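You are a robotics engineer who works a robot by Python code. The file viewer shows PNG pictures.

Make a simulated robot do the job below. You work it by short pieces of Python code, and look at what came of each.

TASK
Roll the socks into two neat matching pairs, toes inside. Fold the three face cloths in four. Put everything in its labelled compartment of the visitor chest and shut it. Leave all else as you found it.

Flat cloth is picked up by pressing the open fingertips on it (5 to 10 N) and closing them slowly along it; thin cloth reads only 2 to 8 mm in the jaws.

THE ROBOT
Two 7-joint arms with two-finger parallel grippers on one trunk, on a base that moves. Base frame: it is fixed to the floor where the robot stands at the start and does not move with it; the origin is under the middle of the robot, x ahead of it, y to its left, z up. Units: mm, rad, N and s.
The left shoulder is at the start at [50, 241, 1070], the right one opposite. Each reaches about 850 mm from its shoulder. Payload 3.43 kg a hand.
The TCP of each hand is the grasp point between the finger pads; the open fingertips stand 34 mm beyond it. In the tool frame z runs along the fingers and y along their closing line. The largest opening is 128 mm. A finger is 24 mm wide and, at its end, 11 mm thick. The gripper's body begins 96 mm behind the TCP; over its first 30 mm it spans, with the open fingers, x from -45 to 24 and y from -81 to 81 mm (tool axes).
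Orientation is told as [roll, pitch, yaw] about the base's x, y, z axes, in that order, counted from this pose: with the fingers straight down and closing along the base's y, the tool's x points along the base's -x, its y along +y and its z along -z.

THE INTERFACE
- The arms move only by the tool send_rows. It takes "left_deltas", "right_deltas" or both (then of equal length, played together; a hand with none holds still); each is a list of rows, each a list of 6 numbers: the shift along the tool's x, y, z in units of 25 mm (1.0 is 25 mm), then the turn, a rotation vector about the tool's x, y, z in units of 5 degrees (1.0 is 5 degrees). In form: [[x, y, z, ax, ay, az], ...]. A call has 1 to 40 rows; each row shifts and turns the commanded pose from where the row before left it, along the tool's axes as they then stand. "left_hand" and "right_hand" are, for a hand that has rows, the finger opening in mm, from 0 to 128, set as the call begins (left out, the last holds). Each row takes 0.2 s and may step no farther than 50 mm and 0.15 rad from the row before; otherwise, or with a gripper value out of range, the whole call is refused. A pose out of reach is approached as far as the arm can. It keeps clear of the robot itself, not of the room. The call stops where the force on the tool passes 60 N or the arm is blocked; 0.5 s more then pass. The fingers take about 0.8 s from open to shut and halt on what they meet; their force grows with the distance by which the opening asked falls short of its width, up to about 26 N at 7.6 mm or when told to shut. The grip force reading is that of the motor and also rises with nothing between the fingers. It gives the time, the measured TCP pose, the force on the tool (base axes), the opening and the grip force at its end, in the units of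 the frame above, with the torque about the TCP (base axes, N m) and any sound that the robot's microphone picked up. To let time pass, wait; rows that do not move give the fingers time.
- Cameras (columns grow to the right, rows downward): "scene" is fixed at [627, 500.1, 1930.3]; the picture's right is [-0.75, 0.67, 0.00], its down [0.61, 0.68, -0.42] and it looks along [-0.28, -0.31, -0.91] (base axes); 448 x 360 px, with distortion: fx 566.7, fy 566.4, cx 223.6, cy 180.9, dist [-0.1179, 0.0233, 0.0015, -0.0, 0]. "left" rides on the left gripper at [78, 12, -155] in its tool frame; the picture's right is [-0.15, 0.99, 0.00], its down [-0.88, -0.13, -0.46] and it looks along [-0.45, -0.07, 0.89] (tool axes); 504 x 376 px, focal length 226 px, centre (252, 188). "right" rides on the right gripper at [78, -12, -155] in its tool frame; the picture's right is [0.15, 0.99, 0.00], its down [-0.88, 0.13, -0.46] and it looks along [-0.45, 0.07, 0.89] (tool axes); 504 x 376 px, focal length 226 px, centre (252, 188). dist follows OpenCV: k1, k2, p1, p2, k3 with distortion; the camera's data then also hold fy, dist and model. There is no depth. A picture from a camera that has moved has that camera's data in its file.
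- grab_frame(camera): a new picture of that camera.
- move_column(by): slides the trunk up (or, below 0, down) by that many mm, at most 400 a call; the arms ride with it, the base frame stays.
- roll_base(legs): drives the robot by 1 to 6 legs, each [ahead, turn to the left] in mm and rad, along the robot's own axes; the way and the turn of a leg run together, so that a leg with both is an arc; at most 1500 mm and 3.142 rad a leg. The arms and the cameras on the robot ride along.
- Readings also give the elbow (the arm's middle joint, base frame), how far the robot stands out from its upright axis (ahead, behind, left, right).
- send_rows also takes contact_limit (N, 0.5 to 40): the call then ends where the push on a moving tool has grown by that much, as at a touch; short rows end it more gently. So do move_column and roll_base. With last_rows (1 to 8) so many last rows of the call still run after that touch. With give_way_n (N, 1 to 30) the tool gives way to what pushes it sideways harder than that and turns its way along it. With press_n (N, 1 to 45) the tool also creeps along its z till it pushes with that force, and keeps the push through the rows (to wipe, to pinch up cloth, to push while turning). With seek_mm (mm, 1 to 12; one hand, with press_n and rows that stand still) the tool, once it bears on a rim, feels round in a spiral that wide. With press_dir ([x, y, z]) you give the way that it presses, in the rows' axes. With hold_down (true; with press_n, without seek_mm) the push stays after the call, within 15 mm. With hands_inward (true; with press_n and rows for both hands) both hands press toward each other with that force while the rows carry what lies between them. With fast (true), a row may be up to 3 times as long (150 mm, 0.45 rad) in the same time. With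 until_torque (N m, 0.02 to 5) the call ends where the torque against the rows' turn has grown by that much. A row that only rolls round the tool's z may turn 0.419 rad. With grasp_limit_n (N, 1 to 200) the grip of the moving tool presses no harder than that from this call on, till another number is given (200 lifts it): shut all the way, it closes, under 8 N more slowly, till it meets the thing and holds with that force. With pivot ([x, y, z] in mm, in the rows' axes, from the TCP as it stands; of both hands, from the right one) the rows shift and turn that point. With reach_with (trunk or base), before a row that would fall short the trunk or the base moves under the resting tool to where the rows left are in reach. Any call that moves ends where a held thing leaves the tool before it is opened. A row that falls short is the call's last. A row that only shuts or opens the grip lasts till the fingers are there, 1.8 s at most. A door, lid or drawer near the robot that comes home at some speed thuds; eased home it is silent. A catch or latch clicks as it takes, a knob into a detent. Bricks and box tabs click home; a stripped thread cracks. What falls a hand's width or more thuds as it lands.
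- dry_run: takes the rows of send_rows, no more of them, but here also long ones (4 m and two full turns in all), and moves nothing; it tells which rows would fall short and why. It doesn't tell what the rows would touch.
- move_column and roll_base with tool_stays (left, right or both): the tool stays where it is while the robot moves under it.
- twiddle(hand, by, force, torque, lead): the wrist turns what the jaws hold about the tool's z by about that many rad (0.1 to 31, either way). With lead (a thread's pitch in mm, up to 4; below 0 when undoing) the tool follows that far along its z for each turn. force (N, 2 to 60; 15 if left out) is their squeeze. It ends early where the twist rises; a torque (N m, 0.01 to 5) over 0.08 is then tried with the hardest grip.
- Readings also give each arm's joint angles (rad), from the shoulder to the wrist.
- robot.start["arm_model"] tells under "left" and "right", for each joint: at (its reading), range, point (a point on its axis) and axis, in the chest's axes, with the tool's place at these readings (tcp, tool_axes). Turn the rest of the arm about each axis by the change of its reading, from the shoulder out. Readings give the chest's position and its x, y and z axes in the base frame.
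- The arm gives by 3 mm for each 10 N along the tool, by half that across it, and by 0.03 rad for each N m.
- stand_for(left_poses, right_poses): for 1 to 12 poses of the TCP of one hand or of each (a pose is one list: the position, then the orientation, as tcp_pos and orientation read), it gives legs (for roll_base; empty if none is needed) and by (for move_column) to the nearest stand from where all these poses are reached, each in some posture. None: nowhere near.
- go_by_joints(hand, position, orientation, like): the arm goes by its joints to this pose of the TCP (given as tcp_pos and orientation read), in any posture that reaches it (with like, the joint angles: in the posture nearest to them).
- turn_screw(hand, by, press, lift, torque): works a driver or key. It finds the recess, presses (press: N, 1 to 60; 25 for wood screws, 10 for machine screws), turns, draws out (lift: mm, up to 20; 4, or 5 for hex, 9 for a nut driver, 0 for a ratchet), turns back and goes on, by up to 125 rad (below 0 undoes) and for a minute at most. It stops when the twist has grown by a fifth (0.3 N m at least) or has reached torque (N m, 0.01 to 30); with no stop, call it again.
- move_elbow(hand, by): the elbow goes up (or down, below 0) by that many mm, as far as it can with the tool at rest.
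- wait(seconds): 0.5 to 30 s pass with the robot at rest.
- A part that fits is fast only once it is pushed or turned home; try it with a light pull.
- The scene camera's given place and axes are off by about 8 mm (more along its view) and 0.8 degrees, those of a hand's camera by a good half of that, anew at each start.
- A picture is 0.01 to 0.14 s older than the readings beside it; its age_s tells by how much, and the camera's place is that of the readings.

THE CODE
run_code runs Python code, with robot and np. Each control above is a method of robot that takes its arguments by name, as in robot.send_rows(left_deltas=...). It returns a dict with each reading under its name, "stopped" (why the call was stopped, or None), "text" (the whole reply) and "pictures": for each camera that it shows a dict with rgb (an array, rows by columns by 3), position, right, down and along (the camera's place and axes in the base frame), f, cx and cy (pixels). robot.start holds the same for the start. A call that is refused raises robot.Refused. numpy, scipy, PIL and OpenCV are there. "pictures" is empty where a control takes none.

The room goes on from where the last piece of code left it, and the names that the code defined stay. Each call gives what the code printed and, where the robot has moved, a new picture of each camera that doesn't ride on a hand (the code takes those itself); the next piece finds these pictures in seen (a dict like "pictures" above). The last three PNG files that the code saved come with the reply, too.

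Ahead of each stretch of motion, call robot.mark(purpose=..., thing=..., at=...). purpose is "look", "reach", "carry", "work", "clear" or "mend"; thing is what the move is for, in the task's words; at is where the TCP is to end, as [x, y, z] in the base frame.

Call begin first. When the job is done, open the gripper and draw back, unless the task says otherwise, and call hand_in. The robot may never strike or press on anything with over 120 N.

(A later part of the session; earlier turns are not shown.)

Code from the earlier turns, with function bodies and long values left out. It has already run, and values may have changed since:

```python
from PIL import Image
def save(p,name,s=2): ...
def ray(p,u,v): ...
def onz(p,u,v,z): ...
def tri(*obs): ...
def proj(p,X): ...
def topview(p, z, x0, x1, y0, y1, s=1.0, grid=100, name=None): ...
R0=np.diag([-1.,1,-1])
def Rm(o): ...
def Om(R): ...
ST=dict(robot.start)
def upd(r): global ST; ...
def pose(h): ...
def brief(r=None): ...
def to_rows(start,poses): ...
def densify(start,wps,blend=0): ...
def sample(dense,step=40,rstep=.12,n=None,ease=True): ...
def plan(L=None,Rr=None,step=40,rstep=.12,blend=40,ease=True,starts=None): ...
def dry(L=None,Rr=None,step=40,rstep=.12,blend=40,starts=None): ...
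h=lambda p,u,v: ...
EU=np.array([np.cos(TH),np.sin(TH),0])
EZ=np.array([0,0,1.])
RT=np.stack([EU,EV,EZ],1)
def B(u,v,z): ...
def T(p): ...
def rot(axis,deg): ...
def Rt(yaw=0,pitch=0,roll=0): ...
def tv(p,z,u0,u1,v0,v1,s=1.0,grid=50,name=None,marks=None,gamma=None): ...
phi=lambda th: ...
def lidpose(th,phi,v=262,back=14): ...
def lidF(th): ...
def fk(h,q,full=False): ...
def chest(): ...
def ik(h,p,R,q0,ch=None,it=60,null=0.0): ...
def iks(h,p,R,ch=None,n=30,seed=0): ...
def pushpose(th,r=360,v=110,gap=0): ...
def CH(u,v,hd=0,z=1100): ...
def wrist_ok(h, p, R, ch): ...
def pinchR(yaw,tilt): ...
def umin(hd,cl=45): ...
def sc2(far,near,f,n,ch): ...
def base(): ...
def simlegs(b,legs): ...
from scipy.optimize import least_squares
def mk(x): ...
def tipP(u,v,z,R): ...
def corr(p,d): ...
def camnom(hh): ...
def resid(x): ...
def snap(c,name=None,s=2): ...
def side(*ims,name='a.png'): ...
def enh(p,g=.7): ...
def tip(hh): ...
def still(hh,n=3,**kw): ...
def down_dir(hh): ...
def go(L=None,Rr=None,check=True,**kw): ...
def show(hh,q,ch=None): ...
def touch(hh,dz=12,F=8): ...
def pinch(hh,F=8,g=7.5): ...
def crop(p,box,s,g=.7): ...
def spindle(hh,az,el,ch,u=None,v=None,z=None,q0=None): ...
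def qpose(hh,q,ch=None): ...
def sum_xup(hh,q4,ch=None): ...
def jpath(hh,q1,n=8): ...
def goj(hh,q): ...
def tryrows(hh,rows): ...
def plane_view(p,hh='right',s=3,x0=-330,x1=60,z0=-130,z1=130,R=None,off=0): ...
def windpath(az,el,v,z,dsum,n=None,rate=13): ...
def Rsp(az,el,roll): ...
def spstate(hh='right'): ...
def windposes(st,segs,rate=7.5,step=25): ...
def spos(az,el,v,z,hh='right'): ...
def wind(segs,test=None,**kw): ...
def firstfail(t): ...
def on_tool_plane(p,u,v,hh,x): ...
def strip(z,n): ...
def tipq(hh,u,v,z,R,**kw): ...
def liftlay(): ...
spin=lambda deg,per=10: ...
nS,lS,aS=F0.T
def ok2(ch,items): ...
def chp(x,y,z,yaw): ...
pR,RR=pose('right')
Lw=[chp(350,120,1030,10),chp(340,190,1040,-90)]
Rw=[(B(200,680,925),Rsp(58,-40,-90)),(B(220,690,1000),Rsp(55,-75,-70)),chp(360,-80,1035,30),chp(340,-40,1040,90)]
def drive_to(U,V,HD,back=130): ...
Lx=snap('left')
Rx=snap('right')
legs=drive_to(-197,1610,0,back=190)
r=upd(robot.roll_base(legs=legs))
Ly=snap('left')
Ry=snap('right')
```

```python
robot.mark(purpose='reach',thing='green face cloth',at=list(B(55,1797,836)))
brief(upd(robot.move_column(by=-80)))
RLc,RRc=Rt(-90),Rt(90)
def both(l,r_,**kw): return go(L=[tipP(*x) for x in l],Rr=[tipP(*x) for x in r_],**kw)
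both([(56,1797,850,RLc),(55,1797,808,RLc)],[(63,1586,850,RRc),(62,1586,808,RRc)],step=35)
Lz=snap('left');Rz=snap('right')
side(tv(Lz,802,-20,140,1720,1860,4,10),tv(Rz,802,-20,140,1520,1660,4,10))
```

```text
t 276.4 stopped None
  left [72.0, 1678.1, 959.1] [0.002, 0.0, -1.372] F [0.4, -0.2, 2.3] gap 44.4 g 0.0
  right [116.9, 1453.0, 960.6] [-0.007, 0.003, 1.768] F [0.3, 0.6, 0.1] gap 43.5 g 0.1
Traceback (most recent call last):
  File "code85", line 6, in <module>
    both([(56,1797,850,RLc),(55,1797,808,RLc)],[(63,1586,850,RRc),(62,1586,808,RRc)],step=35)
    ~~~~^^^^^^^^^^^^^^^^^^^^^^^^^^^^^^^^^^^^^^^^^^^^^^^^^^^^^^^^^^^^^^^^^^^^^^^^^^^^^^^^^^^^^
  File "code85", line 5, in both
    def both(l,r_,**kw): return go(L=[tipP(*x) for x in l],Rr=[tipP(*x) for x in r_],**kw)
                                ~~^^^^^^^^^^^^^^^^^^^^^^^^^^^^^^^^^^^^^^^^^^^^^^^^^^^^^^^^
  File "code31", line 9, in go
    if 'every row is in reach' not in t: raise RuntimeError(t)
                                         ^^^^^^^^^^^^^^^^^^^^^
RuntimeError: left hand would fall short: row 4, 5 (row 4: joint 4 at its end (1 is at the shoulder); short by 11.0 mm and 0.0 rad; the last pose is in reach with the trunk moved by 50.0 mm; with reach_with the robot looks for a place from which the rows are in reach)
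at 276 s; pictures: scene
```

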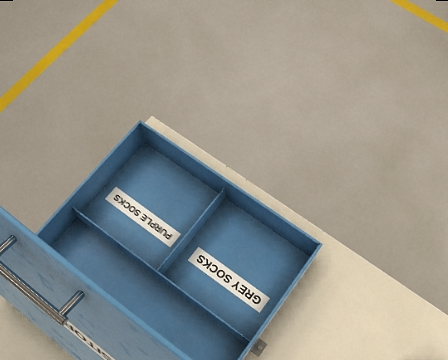

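```python
brief(upd(robot.move_column(by=60,tool_stays='both')))
def foldpath(u0,v0,u1,v1,yaw,H=88,tilt=-28):
    f=lambda s,z,t:(u0+(u1-u0)*s,v0+(v1-v0)*s,z,Rt(yaw,t))
    return [f(.15,802+H*.55,0),f(.45,802+H,tilt*.4),f(.78,802+H*.6,tilt*.85),f(1,816,tilt)]
dry(L=[tipP(55,1797,802,RLc)]+[tipP(*x) for x in foldpath(55,1797,208,1805,-90)],Rr=[tipP(62,1586,802,RRc)]+[tipP(*x) for x in foldpath(62,1586,216,1594,90)])
both([(56,1797,850,RLc),(55,1797,808,RLc)],[(63,1586,850,RRc),(62,1586,808,RRc)],step=35)
Lz=snap('left');Rz=snap('right')
side(tv(Lz,802,-20,140,1720,1860,4,10),tv(Rz,802,-20,140,1520,1660,4,10))
```

```text
t 278.0 stopped None
  left [72.0, 1678.0, 958.1] [0.002, 0.0, -1.372] F [0.7, 0.2, 1.3] gap 44.4 g 0.0
  right [117.0, 1453.2, 959.7] [-0.005, 0.003, 1.77] F [-1.6, 0.4, 1.7] gap 43.5 g 0.0
every row is in reach
t 279.6 stopped None
  left [-16.0, 1661.5, 842.3] [0.002, 0.002, -1.372] F [0.2, 1.8, 2.9] gap 44.4 g 0.0
  right [33.1, 1455.7, 842.0] [-0.002, 0.0, 1.77] F [-1.1, 0.5, 1.6] gap 43.5 g 0.1
   left joints allow a turn about the tool's z of: [3.316, -3.142] | right joints allow a turn about the tool's z of: [2.967, -3.491]
at 280 s; pictures: scene, a.png
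```

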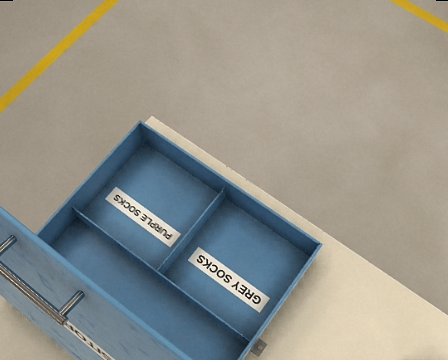

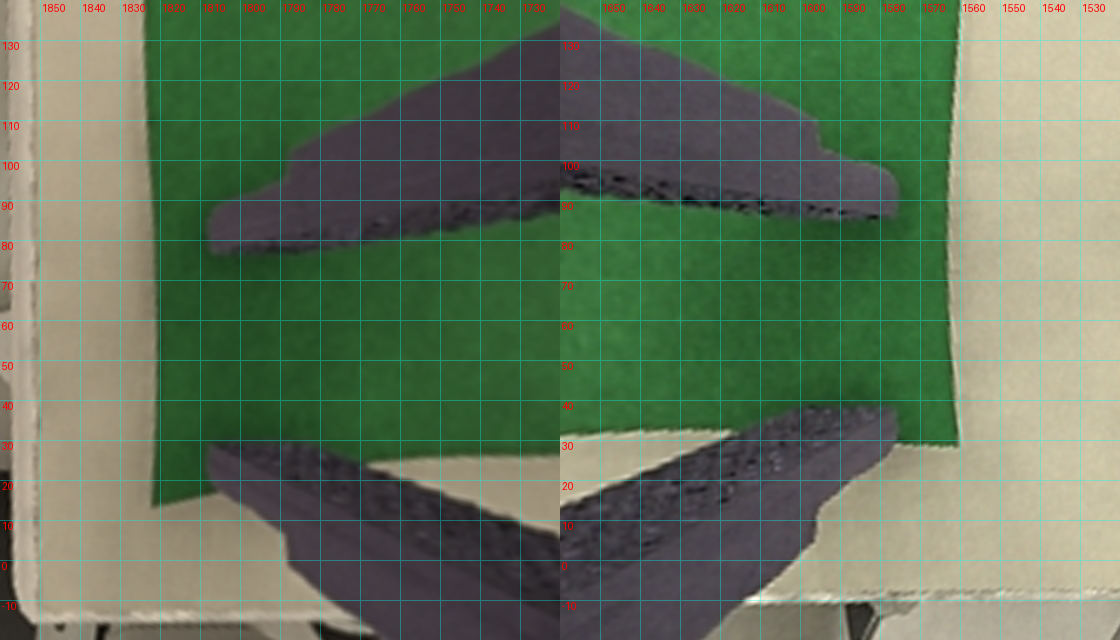

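```python
both([(57,1797,801,RLc)],[(64,1586,801,RRc)],step=4,ease=False,contact_limit=6)
r=still(['left','right'],3,press_n=8);print(tip('left'),tip('right'),ST['left_contact_force'],ST['right_contact_force'])
r=still(['left','right'],2,press_n=8,left_hand=0,right_hand=0,grasp_limit_n=7.5);brief(r);print(tip('left'),tip('right'))
La=snap('left');Ra=snap('right');side(crop(La,(100,40,504,250),1.8),crop(Ra,(0,40,404,250),1.8))
```

```text
t 280.5 stopped None
  left [-13.0, 1661.8, 835.7] [-0.003, -0.003, -1.365] F [0.1, 0.3, 4.4] gap 44.1 g 0.1
  right [36.1, 1456.6, 835.9] [-0.002, -0.002, 1.778] F [-2.0, -0.2, 6.2] gap 43.5 g 0.1
   left joints allow a turn about the tool's z of: [3.316, -3.142] | right joints allow a turn about the tool's z of: [2.967, -3.491]
[  57.37 1796.58  801.5 ] [  64.31 1586.15  801.8 ] [0.3, 1.2, 8.5] [-1.7, -0.4, 7.8]
t 285.2 stopped None
  left [-12.8, 1661.2, 835.4] [-0.005, 0.0, -1.368] F [-0.1, 1.2, 10.5] gap 2.7 g 6.3
  right [36.9, 1457.3, 835.8] [-0.002, -0.002, 1.777] F [-0.5, -0.1, 7.7] gap 2.7 g 7.9
   left joints allow a turn about the tool's z of: [3.316, -3.142] | right joints allow a turn about the tool's z of: [2.967, -3.491]
[  57.4  1796.31  801.4 ] [  65.33 1586.65  801.8 ]
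at 285 s; pictures: scene, a.png
```

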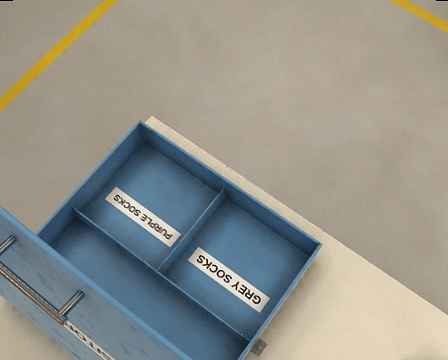

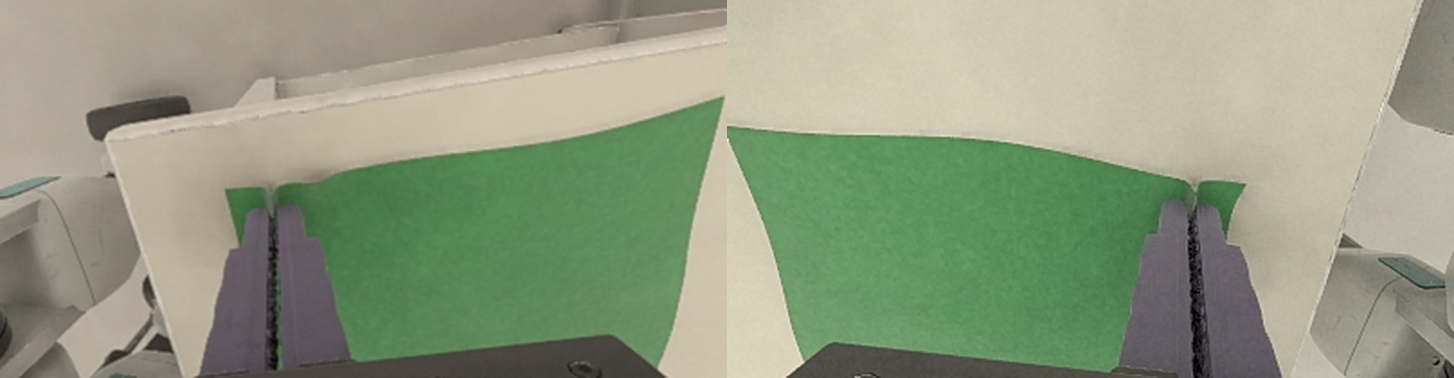

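```python
robot.mark(purpose='work',thing='green face cloth',at=list(B(210,1805,845)))
fl=foldpath(57,1796,208,1805,-90);fr=foldpath(65,1586,216,1594,90)
both(fl[:3],fr[:3],step=18,blend=24)
La=snap('left');Ra=snap('right');side(crop(La,(60,20,480,270),1.7),crop(Ra,(24,20,444,270),1.7))
side(tv(La,802,60,340,1700,1880,3,20),tv(Ra,802,60,340,1520,1700,3,20),name='b.png')
```

```text
t 288.1 stopped None
  left [112.6, 1694.5, 883.9] [-0.412, -0.005, -1.361] F [-0.3, -2.2, 1.6] gap 2.7 g 5.7
  right [163.8, 1488.4, 882.7] [0.421, 0.0, 1.773] F [-1.6, 0.3, 2.1] gap 2.7 g 7.6
   left joints allow a turn about the tool's z of: [2.269, -3.84] | right joints allow a turn about the tool's z of: [3.491, -2.443]
at 288 s; pictures: scene, a.png, b.png
```

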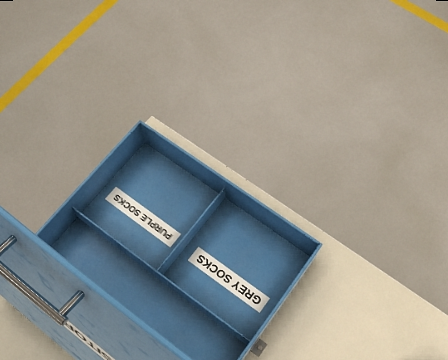

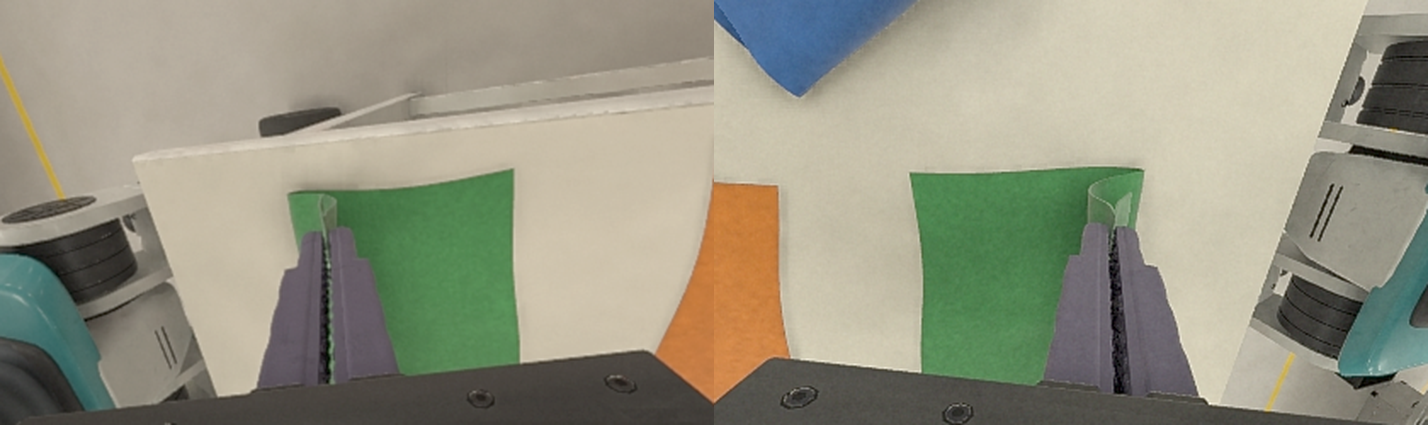

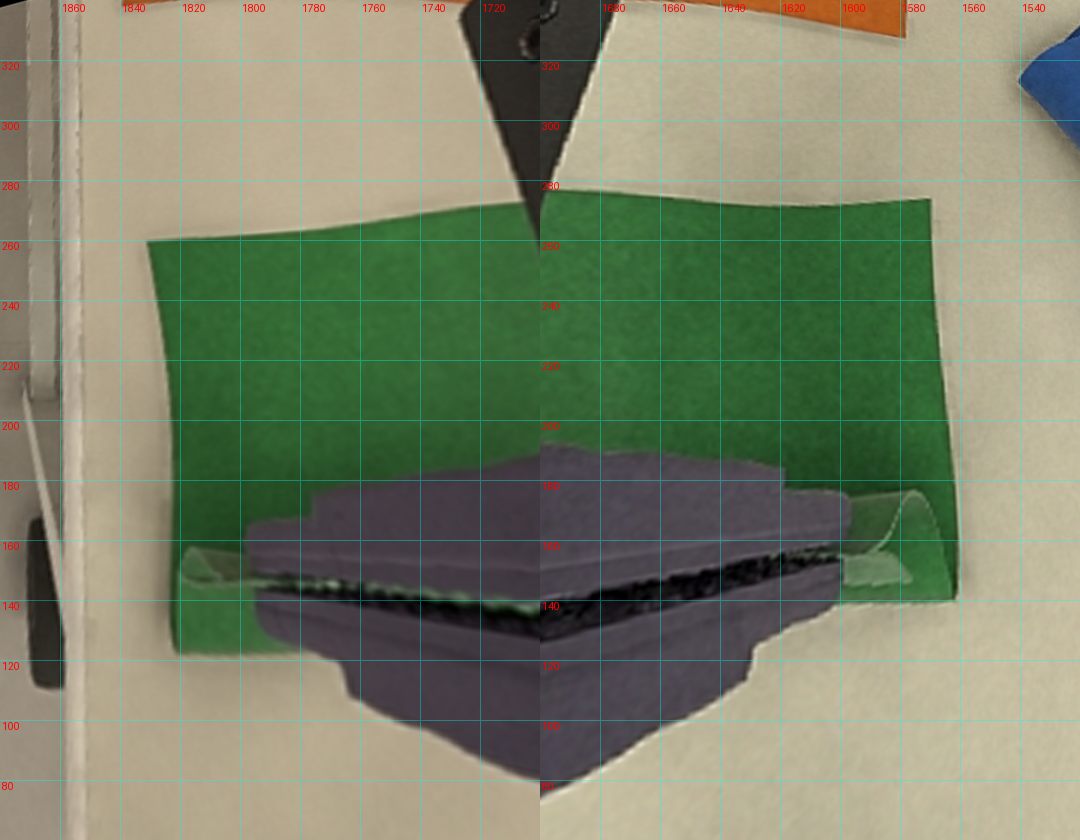

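```python
def release_fold(ul,vl,ur,vr,tilt=-28,up=(30,150)):
    RL_,RR_=Rt(-90,tilt),Rt(90,tilt)
    both([(ul,vl,815,RL_)],[(ur,vr,815,RR_)],step=14,quiet=True)
    r=still(['left','right'],1,left_hand=22,right_hand=22,grasp_limit_n=200)
    A=snap('left'),snap('right')
    both([(ul+32,vl,850,RL_),(ul+up[0],vl,802+up[1],Rt(-90,-5))],[(ur+32,vr,850,RR_),(ur+up[0],vr,802+up[1],Rt(90,-5))],step=25)
    return A
A=release_fold(202,1801,216,1591,up=(10,120))
La=snap('left');Ra=snap('right');side(crop(A[0],(150,70,380,230),3),crop(A[1],(130,70,360,230),3))
side(tv(La,804,100,320,1560,1860,2.3,20),tv(Ra,804,100,320,1540,1840,2.3,20),name='b.png')
```

```text
t 292.2 stopped None
  left [140.5, 1697.2, 956.2] [-0.084, -0.002, -1.37] F [0.1, 1.3, 0.8] gap 21.6 g 0.0
  right [196.9, 1495.4, 956.4] [0.086, -0.003, 1.772] F [0.5, 0.1, -1.1] gap 21.6 g 0.2
   left joints allow a turn about the tool's z of: [2.443, -3.665] | right joints allow a turn about the tool's z of: [3.142, -2.618]
at 292 s; pictures: scene, a.png, b.png
```

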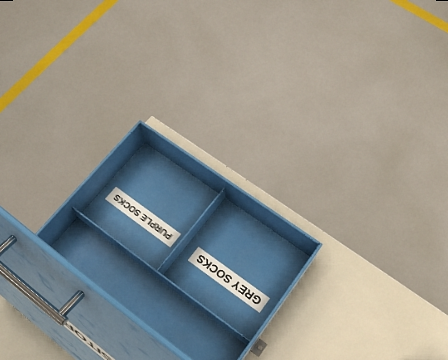

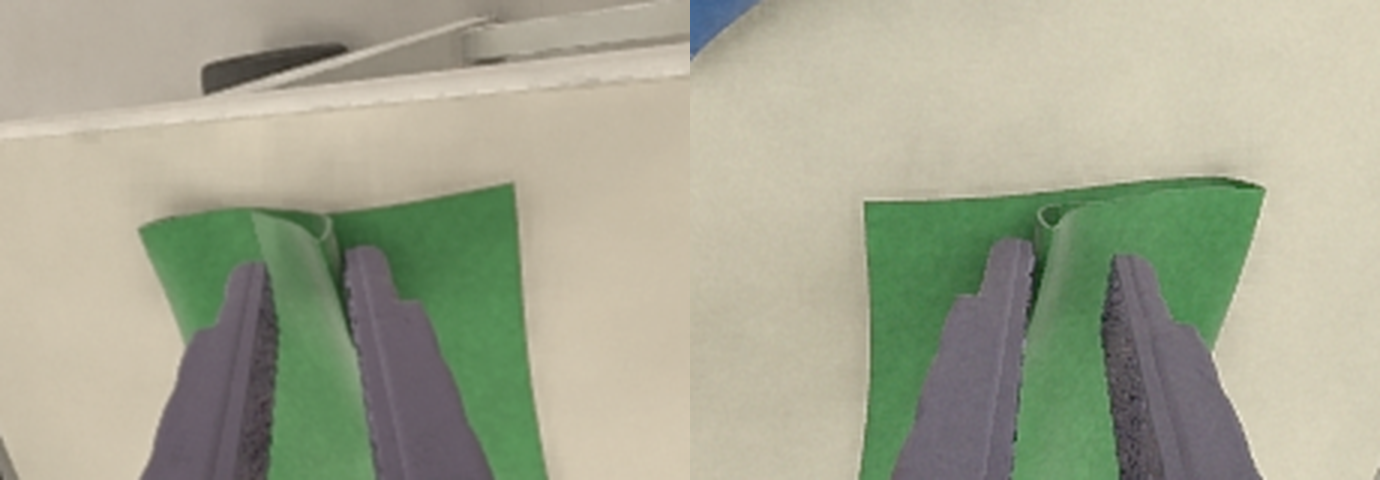

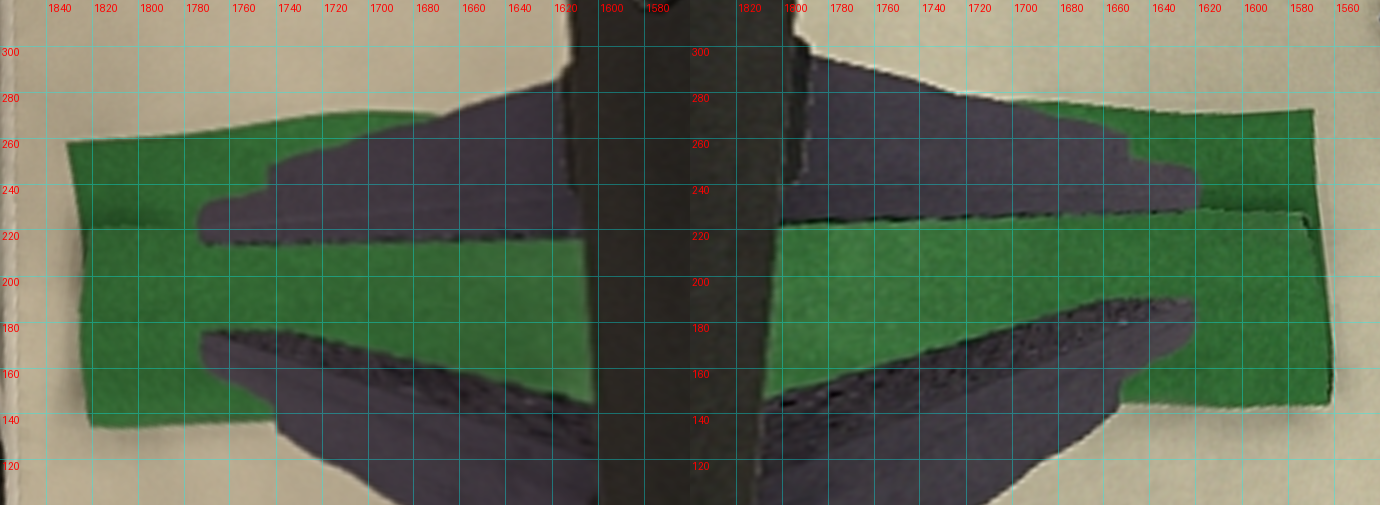

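```python
def boost(p,box,s):
    x0,y0,x1,y1=box;a=p['rgb'][y0:y1,x0:x1].astype(float);g=a.mean(2)
    m=np.percentile(g,2),np.percentile(g,55)
    return Image.fromarray(np.clip((a-m[0]*.6)/(m[1]*1.6-m[0]*.6)*255,0,255).astype('uint8')).resize((int((x1-x0)*s),int((y1-y0)*s)),Image.BICUBIC)
side(crop(La,(180,90,330,200),4.6,.8),crop(Ra,(170,90,320,200),4.6,.8))
side(crop(A[0],(190,120,290,180),7,.8),crop(A[1],(220,110,330,170),6.4,.8),name='b.png')
```

```text
at 292 s; pictures: a.png, b.png
```

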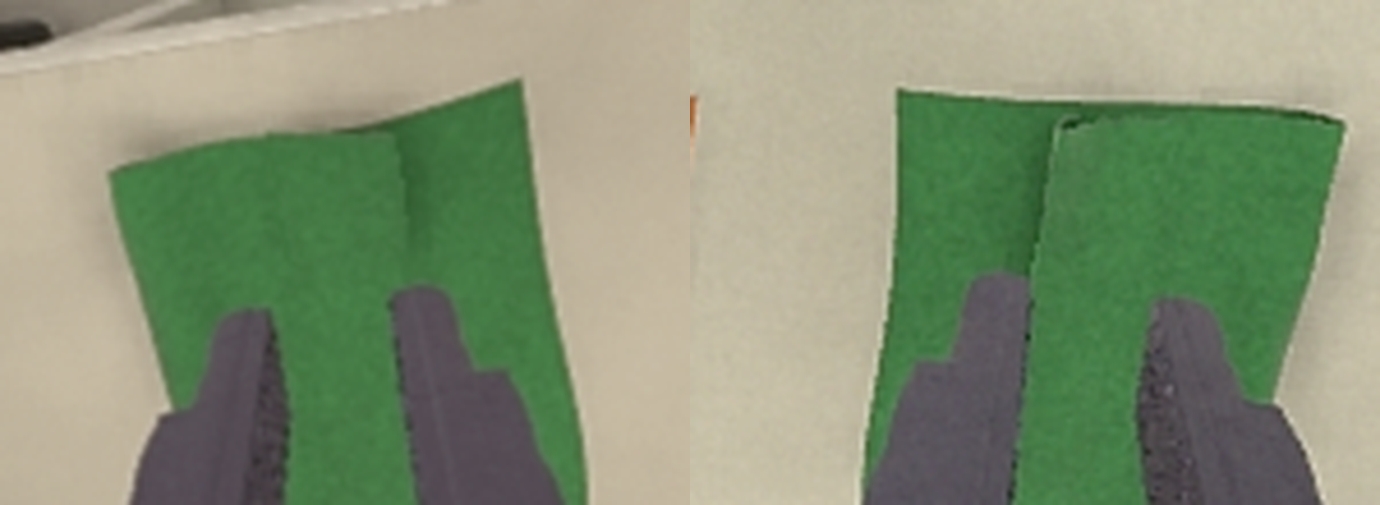

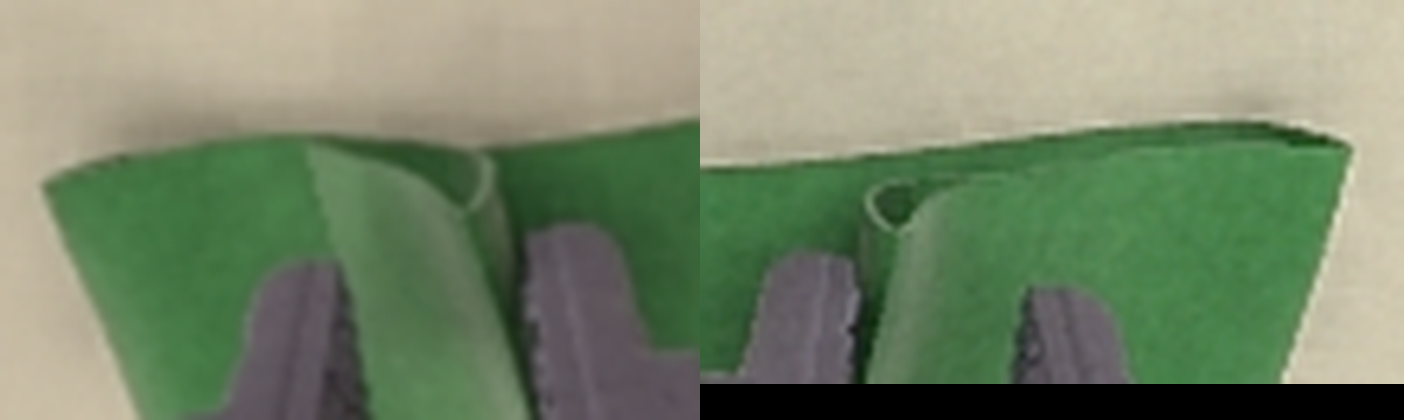

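```python
robot.mark(purpose='mend',thing='hem of the green face cloth',at=list(B(290,1780,840)))
both([(190,1780,830,RLc),(188,1780,806.3,RLc)],[(198,1615,830,RRc),(196,1615,806.3,RRc)],step=30,left_hand=12,right_hand=12,blend=10)
print(tip('left'),tip('right'))
both([(240,1780,806,RLc)],[(248,1615,806,RRc)],step=9,ease=False)
print(tip('left'),tip('right'))
La=snap('left');Ra=snap('right');side(crop(La,(130,50,380,230),2.8,.8),crop(Ra,(130,50,380,230),2.8,.8))
```

```text
t 293.8 stopped None
  left [117.8, 1672.2, 839.6] [-0.007, 0.007, -1.37] F [1.0, -0.5, 2.3] gap 11.7 g 0.1
  right [159.6, 1510.7, 839.9] [0.005, 0.002, 1.772] F [-0.1, -0.8, 1.5] gap 11.7 g 0.0
   left joints allow a turn about the tool's z of: [2.793, -3.316] | right joints allow a turn about the tool's z of: [3.491, -2.793]
[ 187.48 1781.07  805.6 ] [ 196.02 1614.15  805.9 ]
t 295.5 stopped None
  left [169.9, 1681.8, 840.4] [0.0, -0.009, -1.363] F [-1.1, 1.8, 1.4] gap 11.7 g 0.1
  right [209.8, 1521.2, 840.4] [0.007, 0.0, 1.772] F [-0.9, -0.3, 0.2] gap 11.7 g 0.1
   left joints allow a turn about the tool's z of: [2.443, -3.316] | right joints allow a turn about the tool's z of: [3.84, -2.618]
[ 240.69 1779.45  806.4 ] [ 247.24 1614.41  806.4 ]
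at 295 s; pictures: scene, a.png
```

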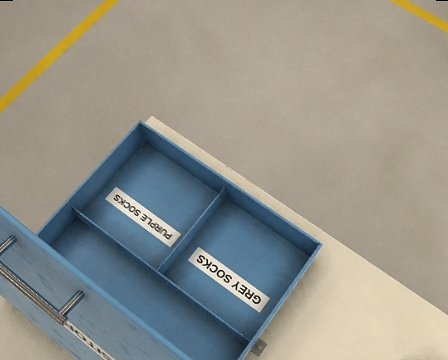

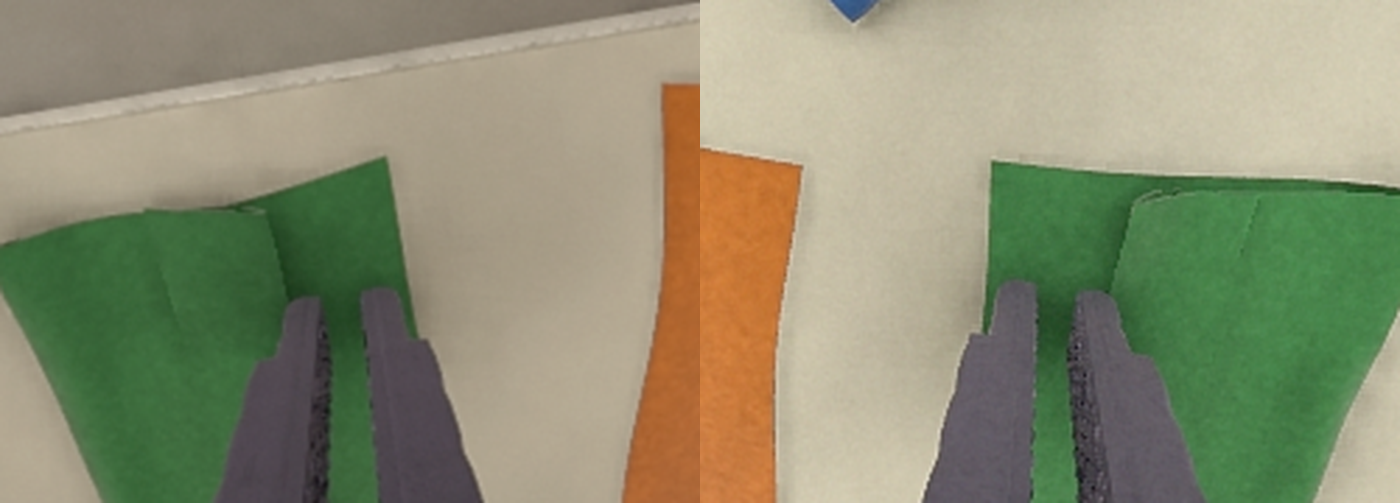

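```python
side(tv(La,802,170,290,1730,1850,5,10),tv(Ra,802,170,290,1550,1670,5,10))
for hh,p in(('left',La),('right',Ra)):
    pp,R_=pose(hh);print(T(pp+R_@np.array([12,6,34.])),proj(p,[pp+R_@np.array([12,s*6,34.]) for s in(-1,1)])[0])
```

```text
[ 246.62 1791.48  806.29] [[246.11 155.87]
 [259.47 154.03]]
[ 241.22 1602.42  806.44] [[251.64 151.1 ]
 [265.41 152.96]]
at 295 s; pictures: a.png
```

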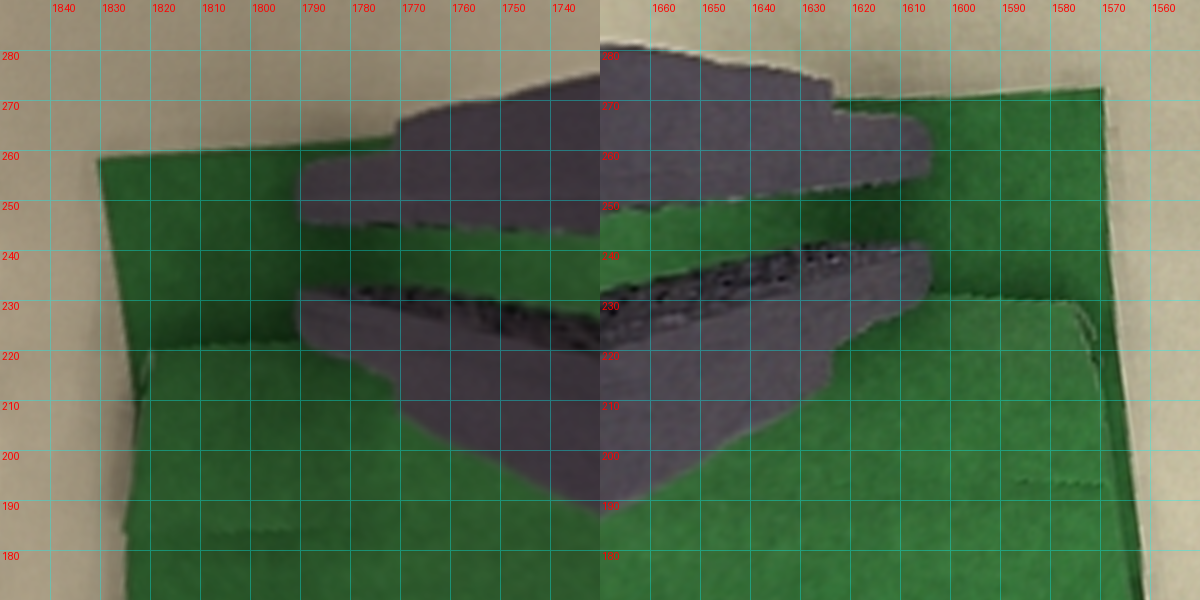

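```python
robot.mark(purpose='mend',thing='green face cloth',at=list(B(248,1805,836)))
both([(248,1805,808,RLc)],[(255.5,1595,808,RRc)],step=20,left_hand=22,right_hand=22,quiet=True)
def pinch2(F=8,g=7.5,dz=7.5):
    a,b=pose('left'),pose('right')
    go(L=[(a[0]-[0,0,dz],a[1])],Rr=[(b[0]-[0,0,dz],b[1])],step=4,ease=False,contact_limit=7,quiet=True,check=False)
    r=still(['left','right'],3,press_n=F);print(tip('left'),tip('right'),ST['left_contact_force'],ST['right_contact_force'],ST['left_finger_gap'],ST['right_finger_gap'])
    r=still(['left','right'],2,press_n=F,left_hand=0,right_hand=0,grasp_limit_n=g)
    print(r['time'],'gaps',ST['left_finger_gap'],ST['right_finger_gap'],ST['left_gripper_force'],ST['right_gripper_force'],tip('left'),tip('right'))
pinch2()
La=snap('left');Ra=snap('right');side(crop(La,(170,90,330,200),4.3,.8),crop(Ra,(170,90,330,200),4.3,.8))
```

```text
[ 247.52 1805.41  801.2 ] [ 255.81 1595.82  802.4 ] [-0.7, 1.8, 8.7] [-0.2, 0.4, 7.6] 21.6 21.6
303.2 gaps 0.0 0.0 1.0 6.4 [ 247.75 1804.89  801.4 ] [ 255.97 1596.09  801.8 ]
at 303 s; pictures: scene, a.png
```

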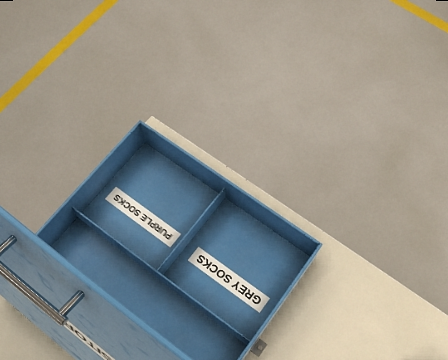

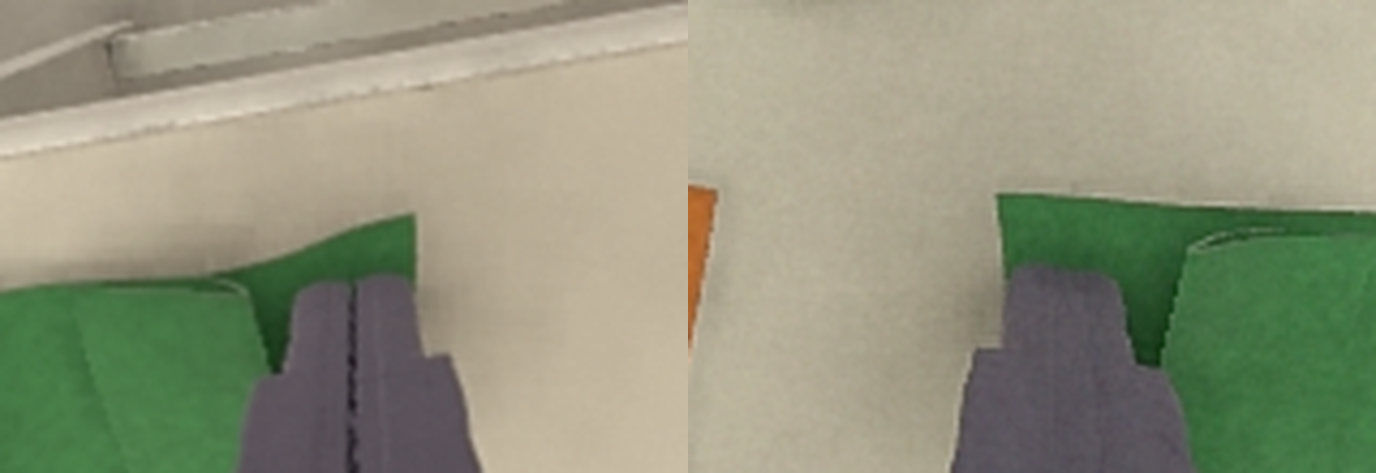

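```python
robot.mark(purpose='mend',thing='hem of the green face cloth',at=list(B(205,1775,838)))
both([(246,1803,822,RLc),(172,1775,822,RLc),(166,1775,809,RLc)],[(254,1597,822,RRc),(180,1620,822,RRc),(174,1620,809,RRc)],step=25,blend=12,quiet=True,grasp_limit_n=200)
def press2(F=8,dz=7.5):
    a,b=pose('left'),pose('right')
    go(L=[(a[0]-[0,0,dz],a[1])],Rr=[(b[0]-[0,0,dz],b[1])],step=4,ease=False,contact_limit=7,quiet=True,check=False)
    r=still(['left','right'],3,press_n=F);print(tip('left'),tip('right'),ST['left_contact_force'],ST['right_contact_force'])
press2(7)
def spread(gaps,hands=('left','right'),d=EU,F=7):
    g0=ST[hands[0]+'_finger_gap']
    for g in gaps:
        kw={}
        for hh in hands:
            s=pose(hh)[1].T@d*(g-g0)/2/25
            kw[hh+'_deltas']=[[float(x) for x in s/2]+[0,0,0]]*2;kw[hh+'_hand']=g
        r=upd(robot.send_rows(press_n=F,**kw));g0=g
        print(r['time'],r['stopped'],[(tip(hh),ST[hh+'_finger_gap'],ST[hh+'_contact_force']) for hh in hands])
spread([14,28,42])
La=snap('left');Ra=snap('right');side(crop(La,(150,70,380,220),3,.8),crop(Ra,(130,70,360,220),3,.8))
```

```text
t 306.0 stopped stopped in row 2 (right hand): the force on the tool changed by as much as was asked; the commanded pose now lies on the row's line, as far along as the tool got
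  left [98.3, 1661.8, 836.0] [-0.009, 0.002, -1.367] F [0.8, 1.0, 3.7] gap 0.0 g 0.1
  right [136.5, 1511.7, 836.4] [0.0, 0.005, 1.775] F [0.6, 0.8, 2.9] gap 0.0 g 6.5
   left joints allow a turn about the tool's z of: [2.793, -3.316] | right joints allow a turn about the tool's z of: [3.491, -2.967] | stopped in row 2 (right hand): the force on the tool changed by as much as was asked; the commanded pose now lies on the row's line, as far along as the tool got
[ 165.86 1775.02  801.8 ] [ 173.88 1619.75  802.1 ] [1.3, 0.8, 5.8] [-0.4, -0.4, 7.6]
307.9 None [(array([ 172.56, 1774.99,  801.8 ]), 13.5, [-2.9, 0.4, 6.7]), (array([ 179.53, 1620.02,  802.1 ]), 13.2, [-2.4, 0.0, 7.3])]
308.8 None [(array([ 178.64, 1775.2 ,  801.9 ]), 27.6, [-1.9, -0.5, 6.4]), (array([ 185.91, 1619.68,  802.2 ]), 27.6, [-1.8, 0.6, 7.4])]
309.6 None [(array([ 185.96, 1775.25,  801.7 ]), 41.4, [-3.0, -0.3, 5.7]), (array([ 192.93, 1619.64,  802.2 ]), 40.8, [-2.3, 0.9, 6.7])]
at 310 s; pictures: scene, a.png
```

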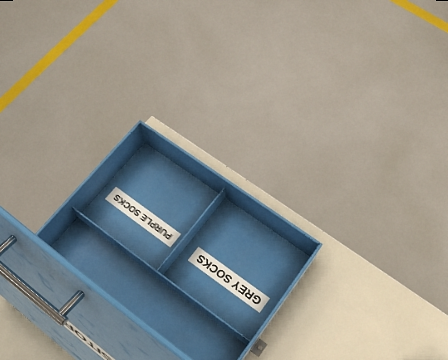

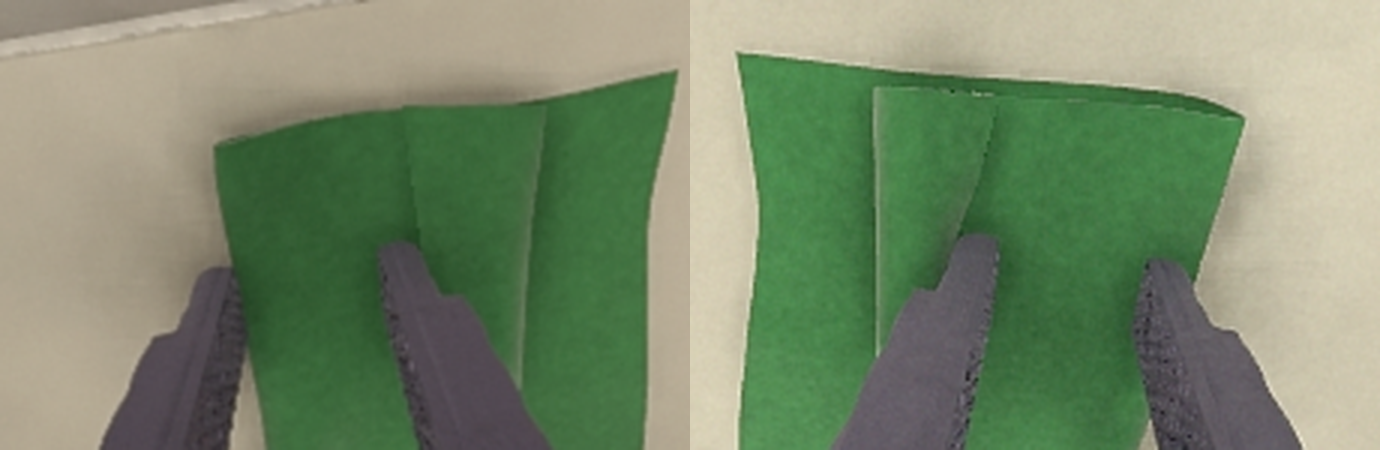

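```python
side(tv(La,803,120,330,1690,1850,4,10),tv(Ra,803,120,330,1550,1710,4,10))
for hh in('left','right'): print(RT.T@pose(hh)[1][:,2]*57.3,ST[hh+'_wrist_torque'])
```

```text
[ -0.17  -0.   -57.3 ] [-0.11, -0.37, -0.1]
[ -0.12   0.11 -57.3 ] [-0.24, -0.31, -0.13]
at 310 s; pictures: a.png
```

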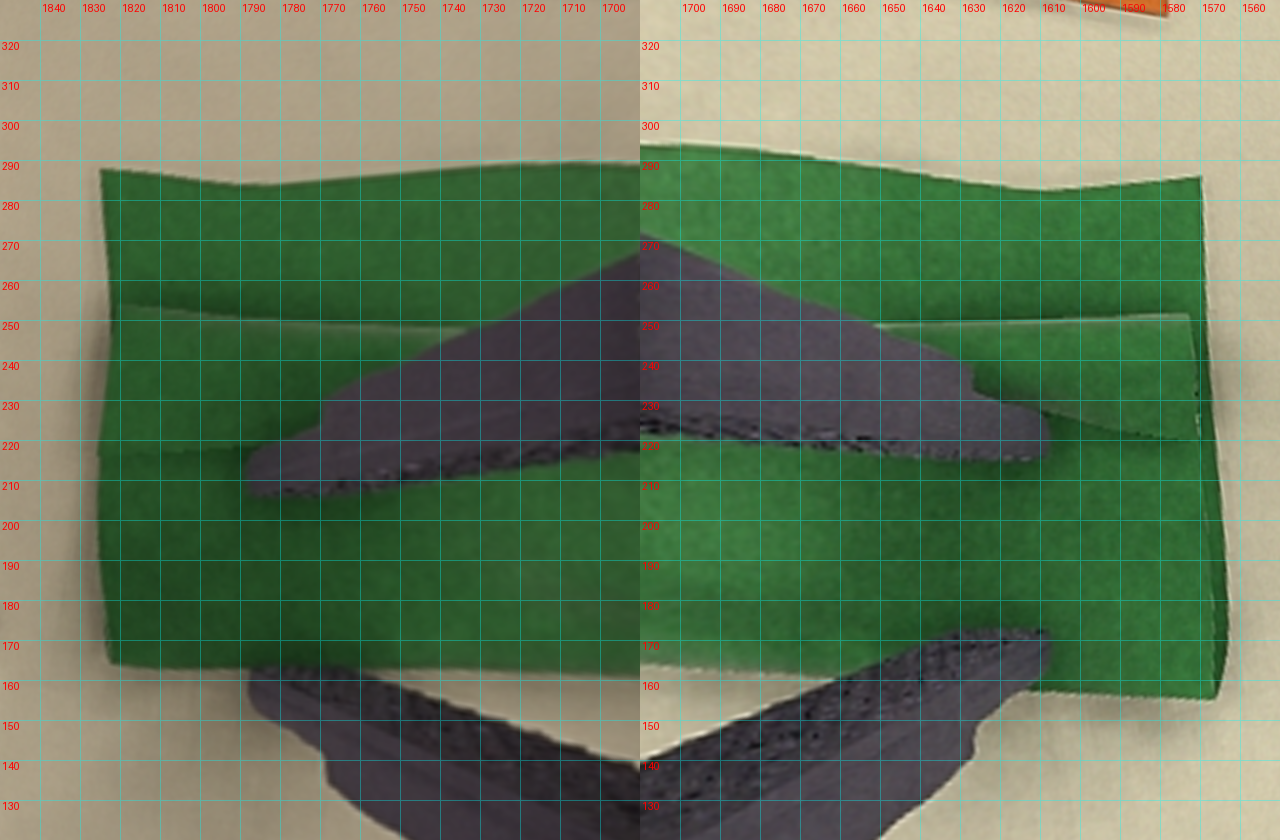

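```python
def pinpose(pin,g,yaw,d,lift=1.2):
    "rear fingertip (centre) at pin (table coords); opening g along table direction d; front tip higher by lift"
    d=RT@np.array(d,float);R=rot(np.cross(d,EZ),np.degrees(lift/(g+11)))@Rt(yaw);e=R[:,1]*np.sign(R[:,1]@d)
    return (B(*pin)+e*(g/2+5.5)-R[:,2]*34,R)
def plough(pins,gaps,yaws,d,F=7,lift=1.2,look=False):
    for i in range(len(next(iter(gaps.values())))):
        kw={}
        for hh in pins:
            g=gaps[hh][i];kw[hh+'_hand']=g;z=tip(hh)[2]-lift/2
            P_=pinpose([pins[hh][0],pins[hh][1],z],g,yaws[hh],d,lift)
            kw[hh+'_deltas']=to_rows(pose(hh),sample(densify(pose(hh),[P_]),n=2,ease=False))
        r=upd(robot.send_rows(press_n=F,**kw))
        print(r['time'],r['stopped'],[(tip(hh),ST[hh+'_finger_gap'],ST[hh+'_contact_force']) for hh in pins])
go(L=[tipP(187,1775,808,RLc)],quiet=True)
go(L=[pinpose([175,1775,807],25,-90,[1,0,0]),pinpose([175,1775,801.3],25,-90,[1,0,0])],Rr=[pinpose([167,1619.6,801.6],41,90,[1,0,0])],left_hand=25,step=4,blend=0)
pins={'left':(175,1775),'right':(167,1619.6)};yaws={'left':-90,'right':90}
plough(pins,{'left':[39,53,64],'right':[52,63,74]},yaws,[1,0,0])
La=snap('left');Ra=snap('right');side(crop(La,(150,70,380,220),3,.8),crop(Ra,(130,70,360,220),3,.8))
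```

```text
t 311.2 stopped None
  left [123.9, 1667.6, 836.4] [0.03, 0.0, -1.37] F [0.6, 0.4, 4.5] gap 24.6 g 0.0
  right [155.9, 1515.4, 836.5] [-0.018, 0.0, 1.773] F [-0.4, 1.8, 6.7] gap 41.4 g 0.2
   left joints allow a turn about the tool's z of: [2.793, -3.316] | right joints allow a turn about the tool's z of: [3.491, -2.967]
312.1 None [(array([ 199.2 , 1774.7 ,  802.41]), 38.7, [-1.6, 0.6, 6.4]), (array([ 197.26, 1619.44,  802.5 ]), 51.9, [-3.0, 1.4, 6.9])]
312.9 None [(array([ 206.66, 1774.45,  802.2 ]), 52.8, [-2.6, 0.4, 5.7]), (array([ 203.56, 1619.51,  802.6 ]), 63.0, [-3.1, 0.5, 8.5])]
314.0 None [(array([ 213.75, 1775.4 ,  802.41]), 63.6, [-0.3, 0.3, 5.8]), (array([ 209.63, 1619.86,  802.91]), 74.1, [-1.6, -0.5, 5.2])]
at 314 s; pictures: scene, a.png
```

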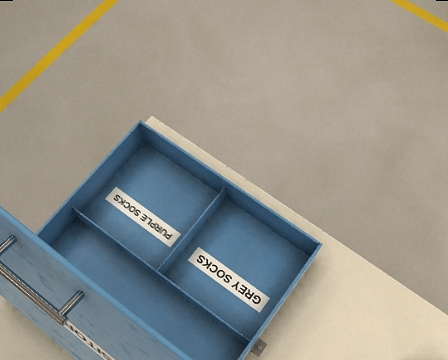

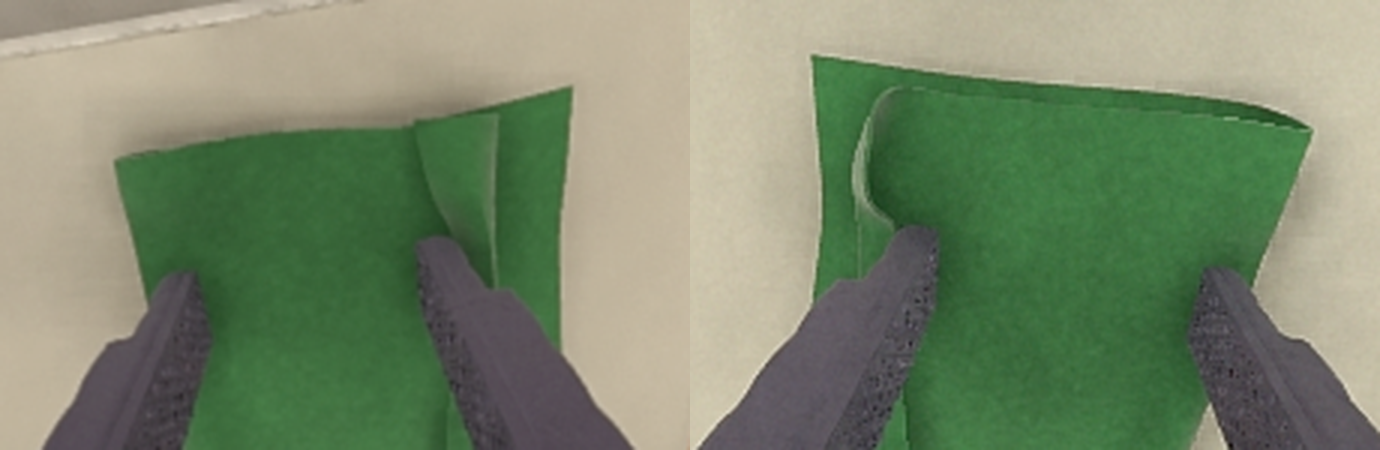

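```python
plough(pins,{'left':[77,90,102],'right':[86,98,110]},yaws,[1,0,0])
tl,tr=tip('left'),tip('right')
La=snap('left');Ra=snap('right');side(crop(La,(130,70,380,220),2.8,.8),crop(Ra,(130,70,380,220),2.8,.8))
side(tv(La,803,120,330,1670,1850,3.6,10),tv(Ra,803,120,330,1550,1730,3.6,10),name='b.png')
```

```text
314.9 None [(array([ 217.43, 1774.93,  802.4 ]), 76.5, [-2.8, -0.1, 5.9]), (array([ 215.29, 1619.96,  802.7 ]), 86.1, [-2.9, -1.0, 5.3])]
315.9 None [(array([ 225.52, 1774.99,  802.3 ]), 89.4, [-3.1, 1.0, 7.8]), (array([ 221.35, 1619.64,  802.6 ]), 97.8, [-1.9, -0.4, 7.2])]
316.9 None [(array([ 232.04, 1774.89,  802.2 ]), 102.3, [-2.1, 0.0, 6.2]), (array([ 228.14, 1619.84,  802.5 ]), 110.1, [-3.2, 0.3, 7.9])]
at 317 s; pictures: scene, a.png, b.png
```

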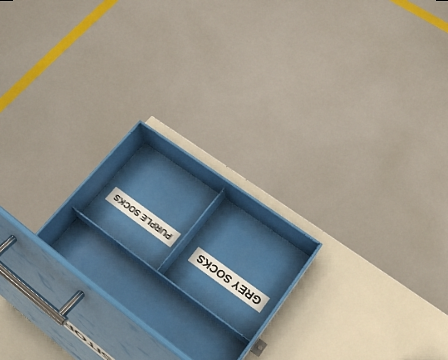

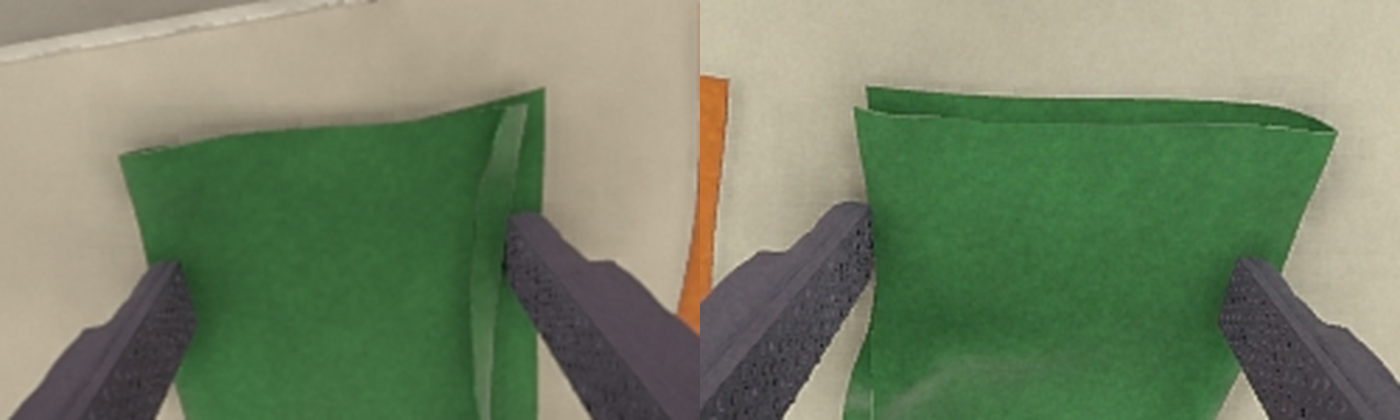

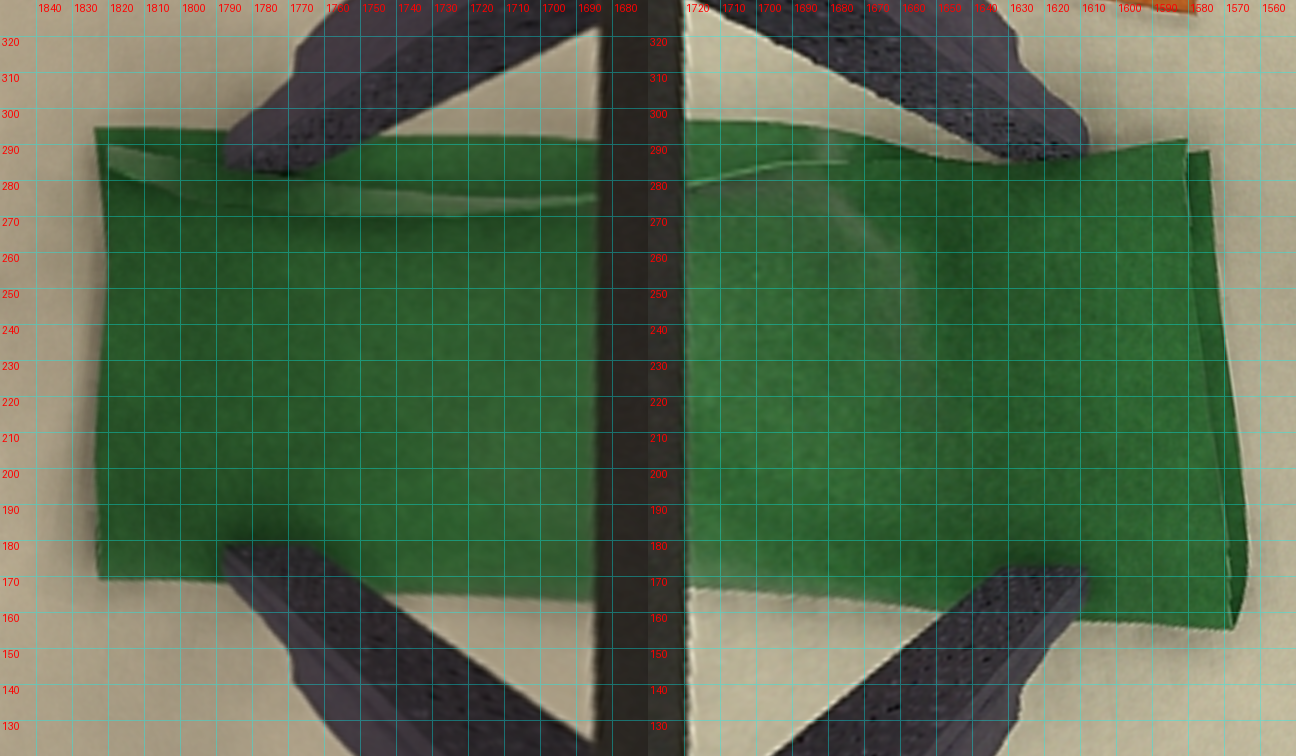

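```python
robot.mark(purpose='clear',thing='green face cloth',at=list(B(232,1790,920)))
both([(236,1775,830,RLc),(232,1790,890,RLc)],[(231,1620,830,RRc),(228,1560,890,RRc)],step=30,quiet=True)
La=snap('left');Ra=snap('right');side(crop(La,(130,70,380,250),2.8,.8),crop(Ra,(130,70,380,250),2.8,.8))
side(tv(La,803,120,330,1630,1850,3,10),tv(Ra,803,120,330,1550,1770,3,10),name='b.png')
```

```text
at 318 s; pictures: scene, a.png, b.png
```

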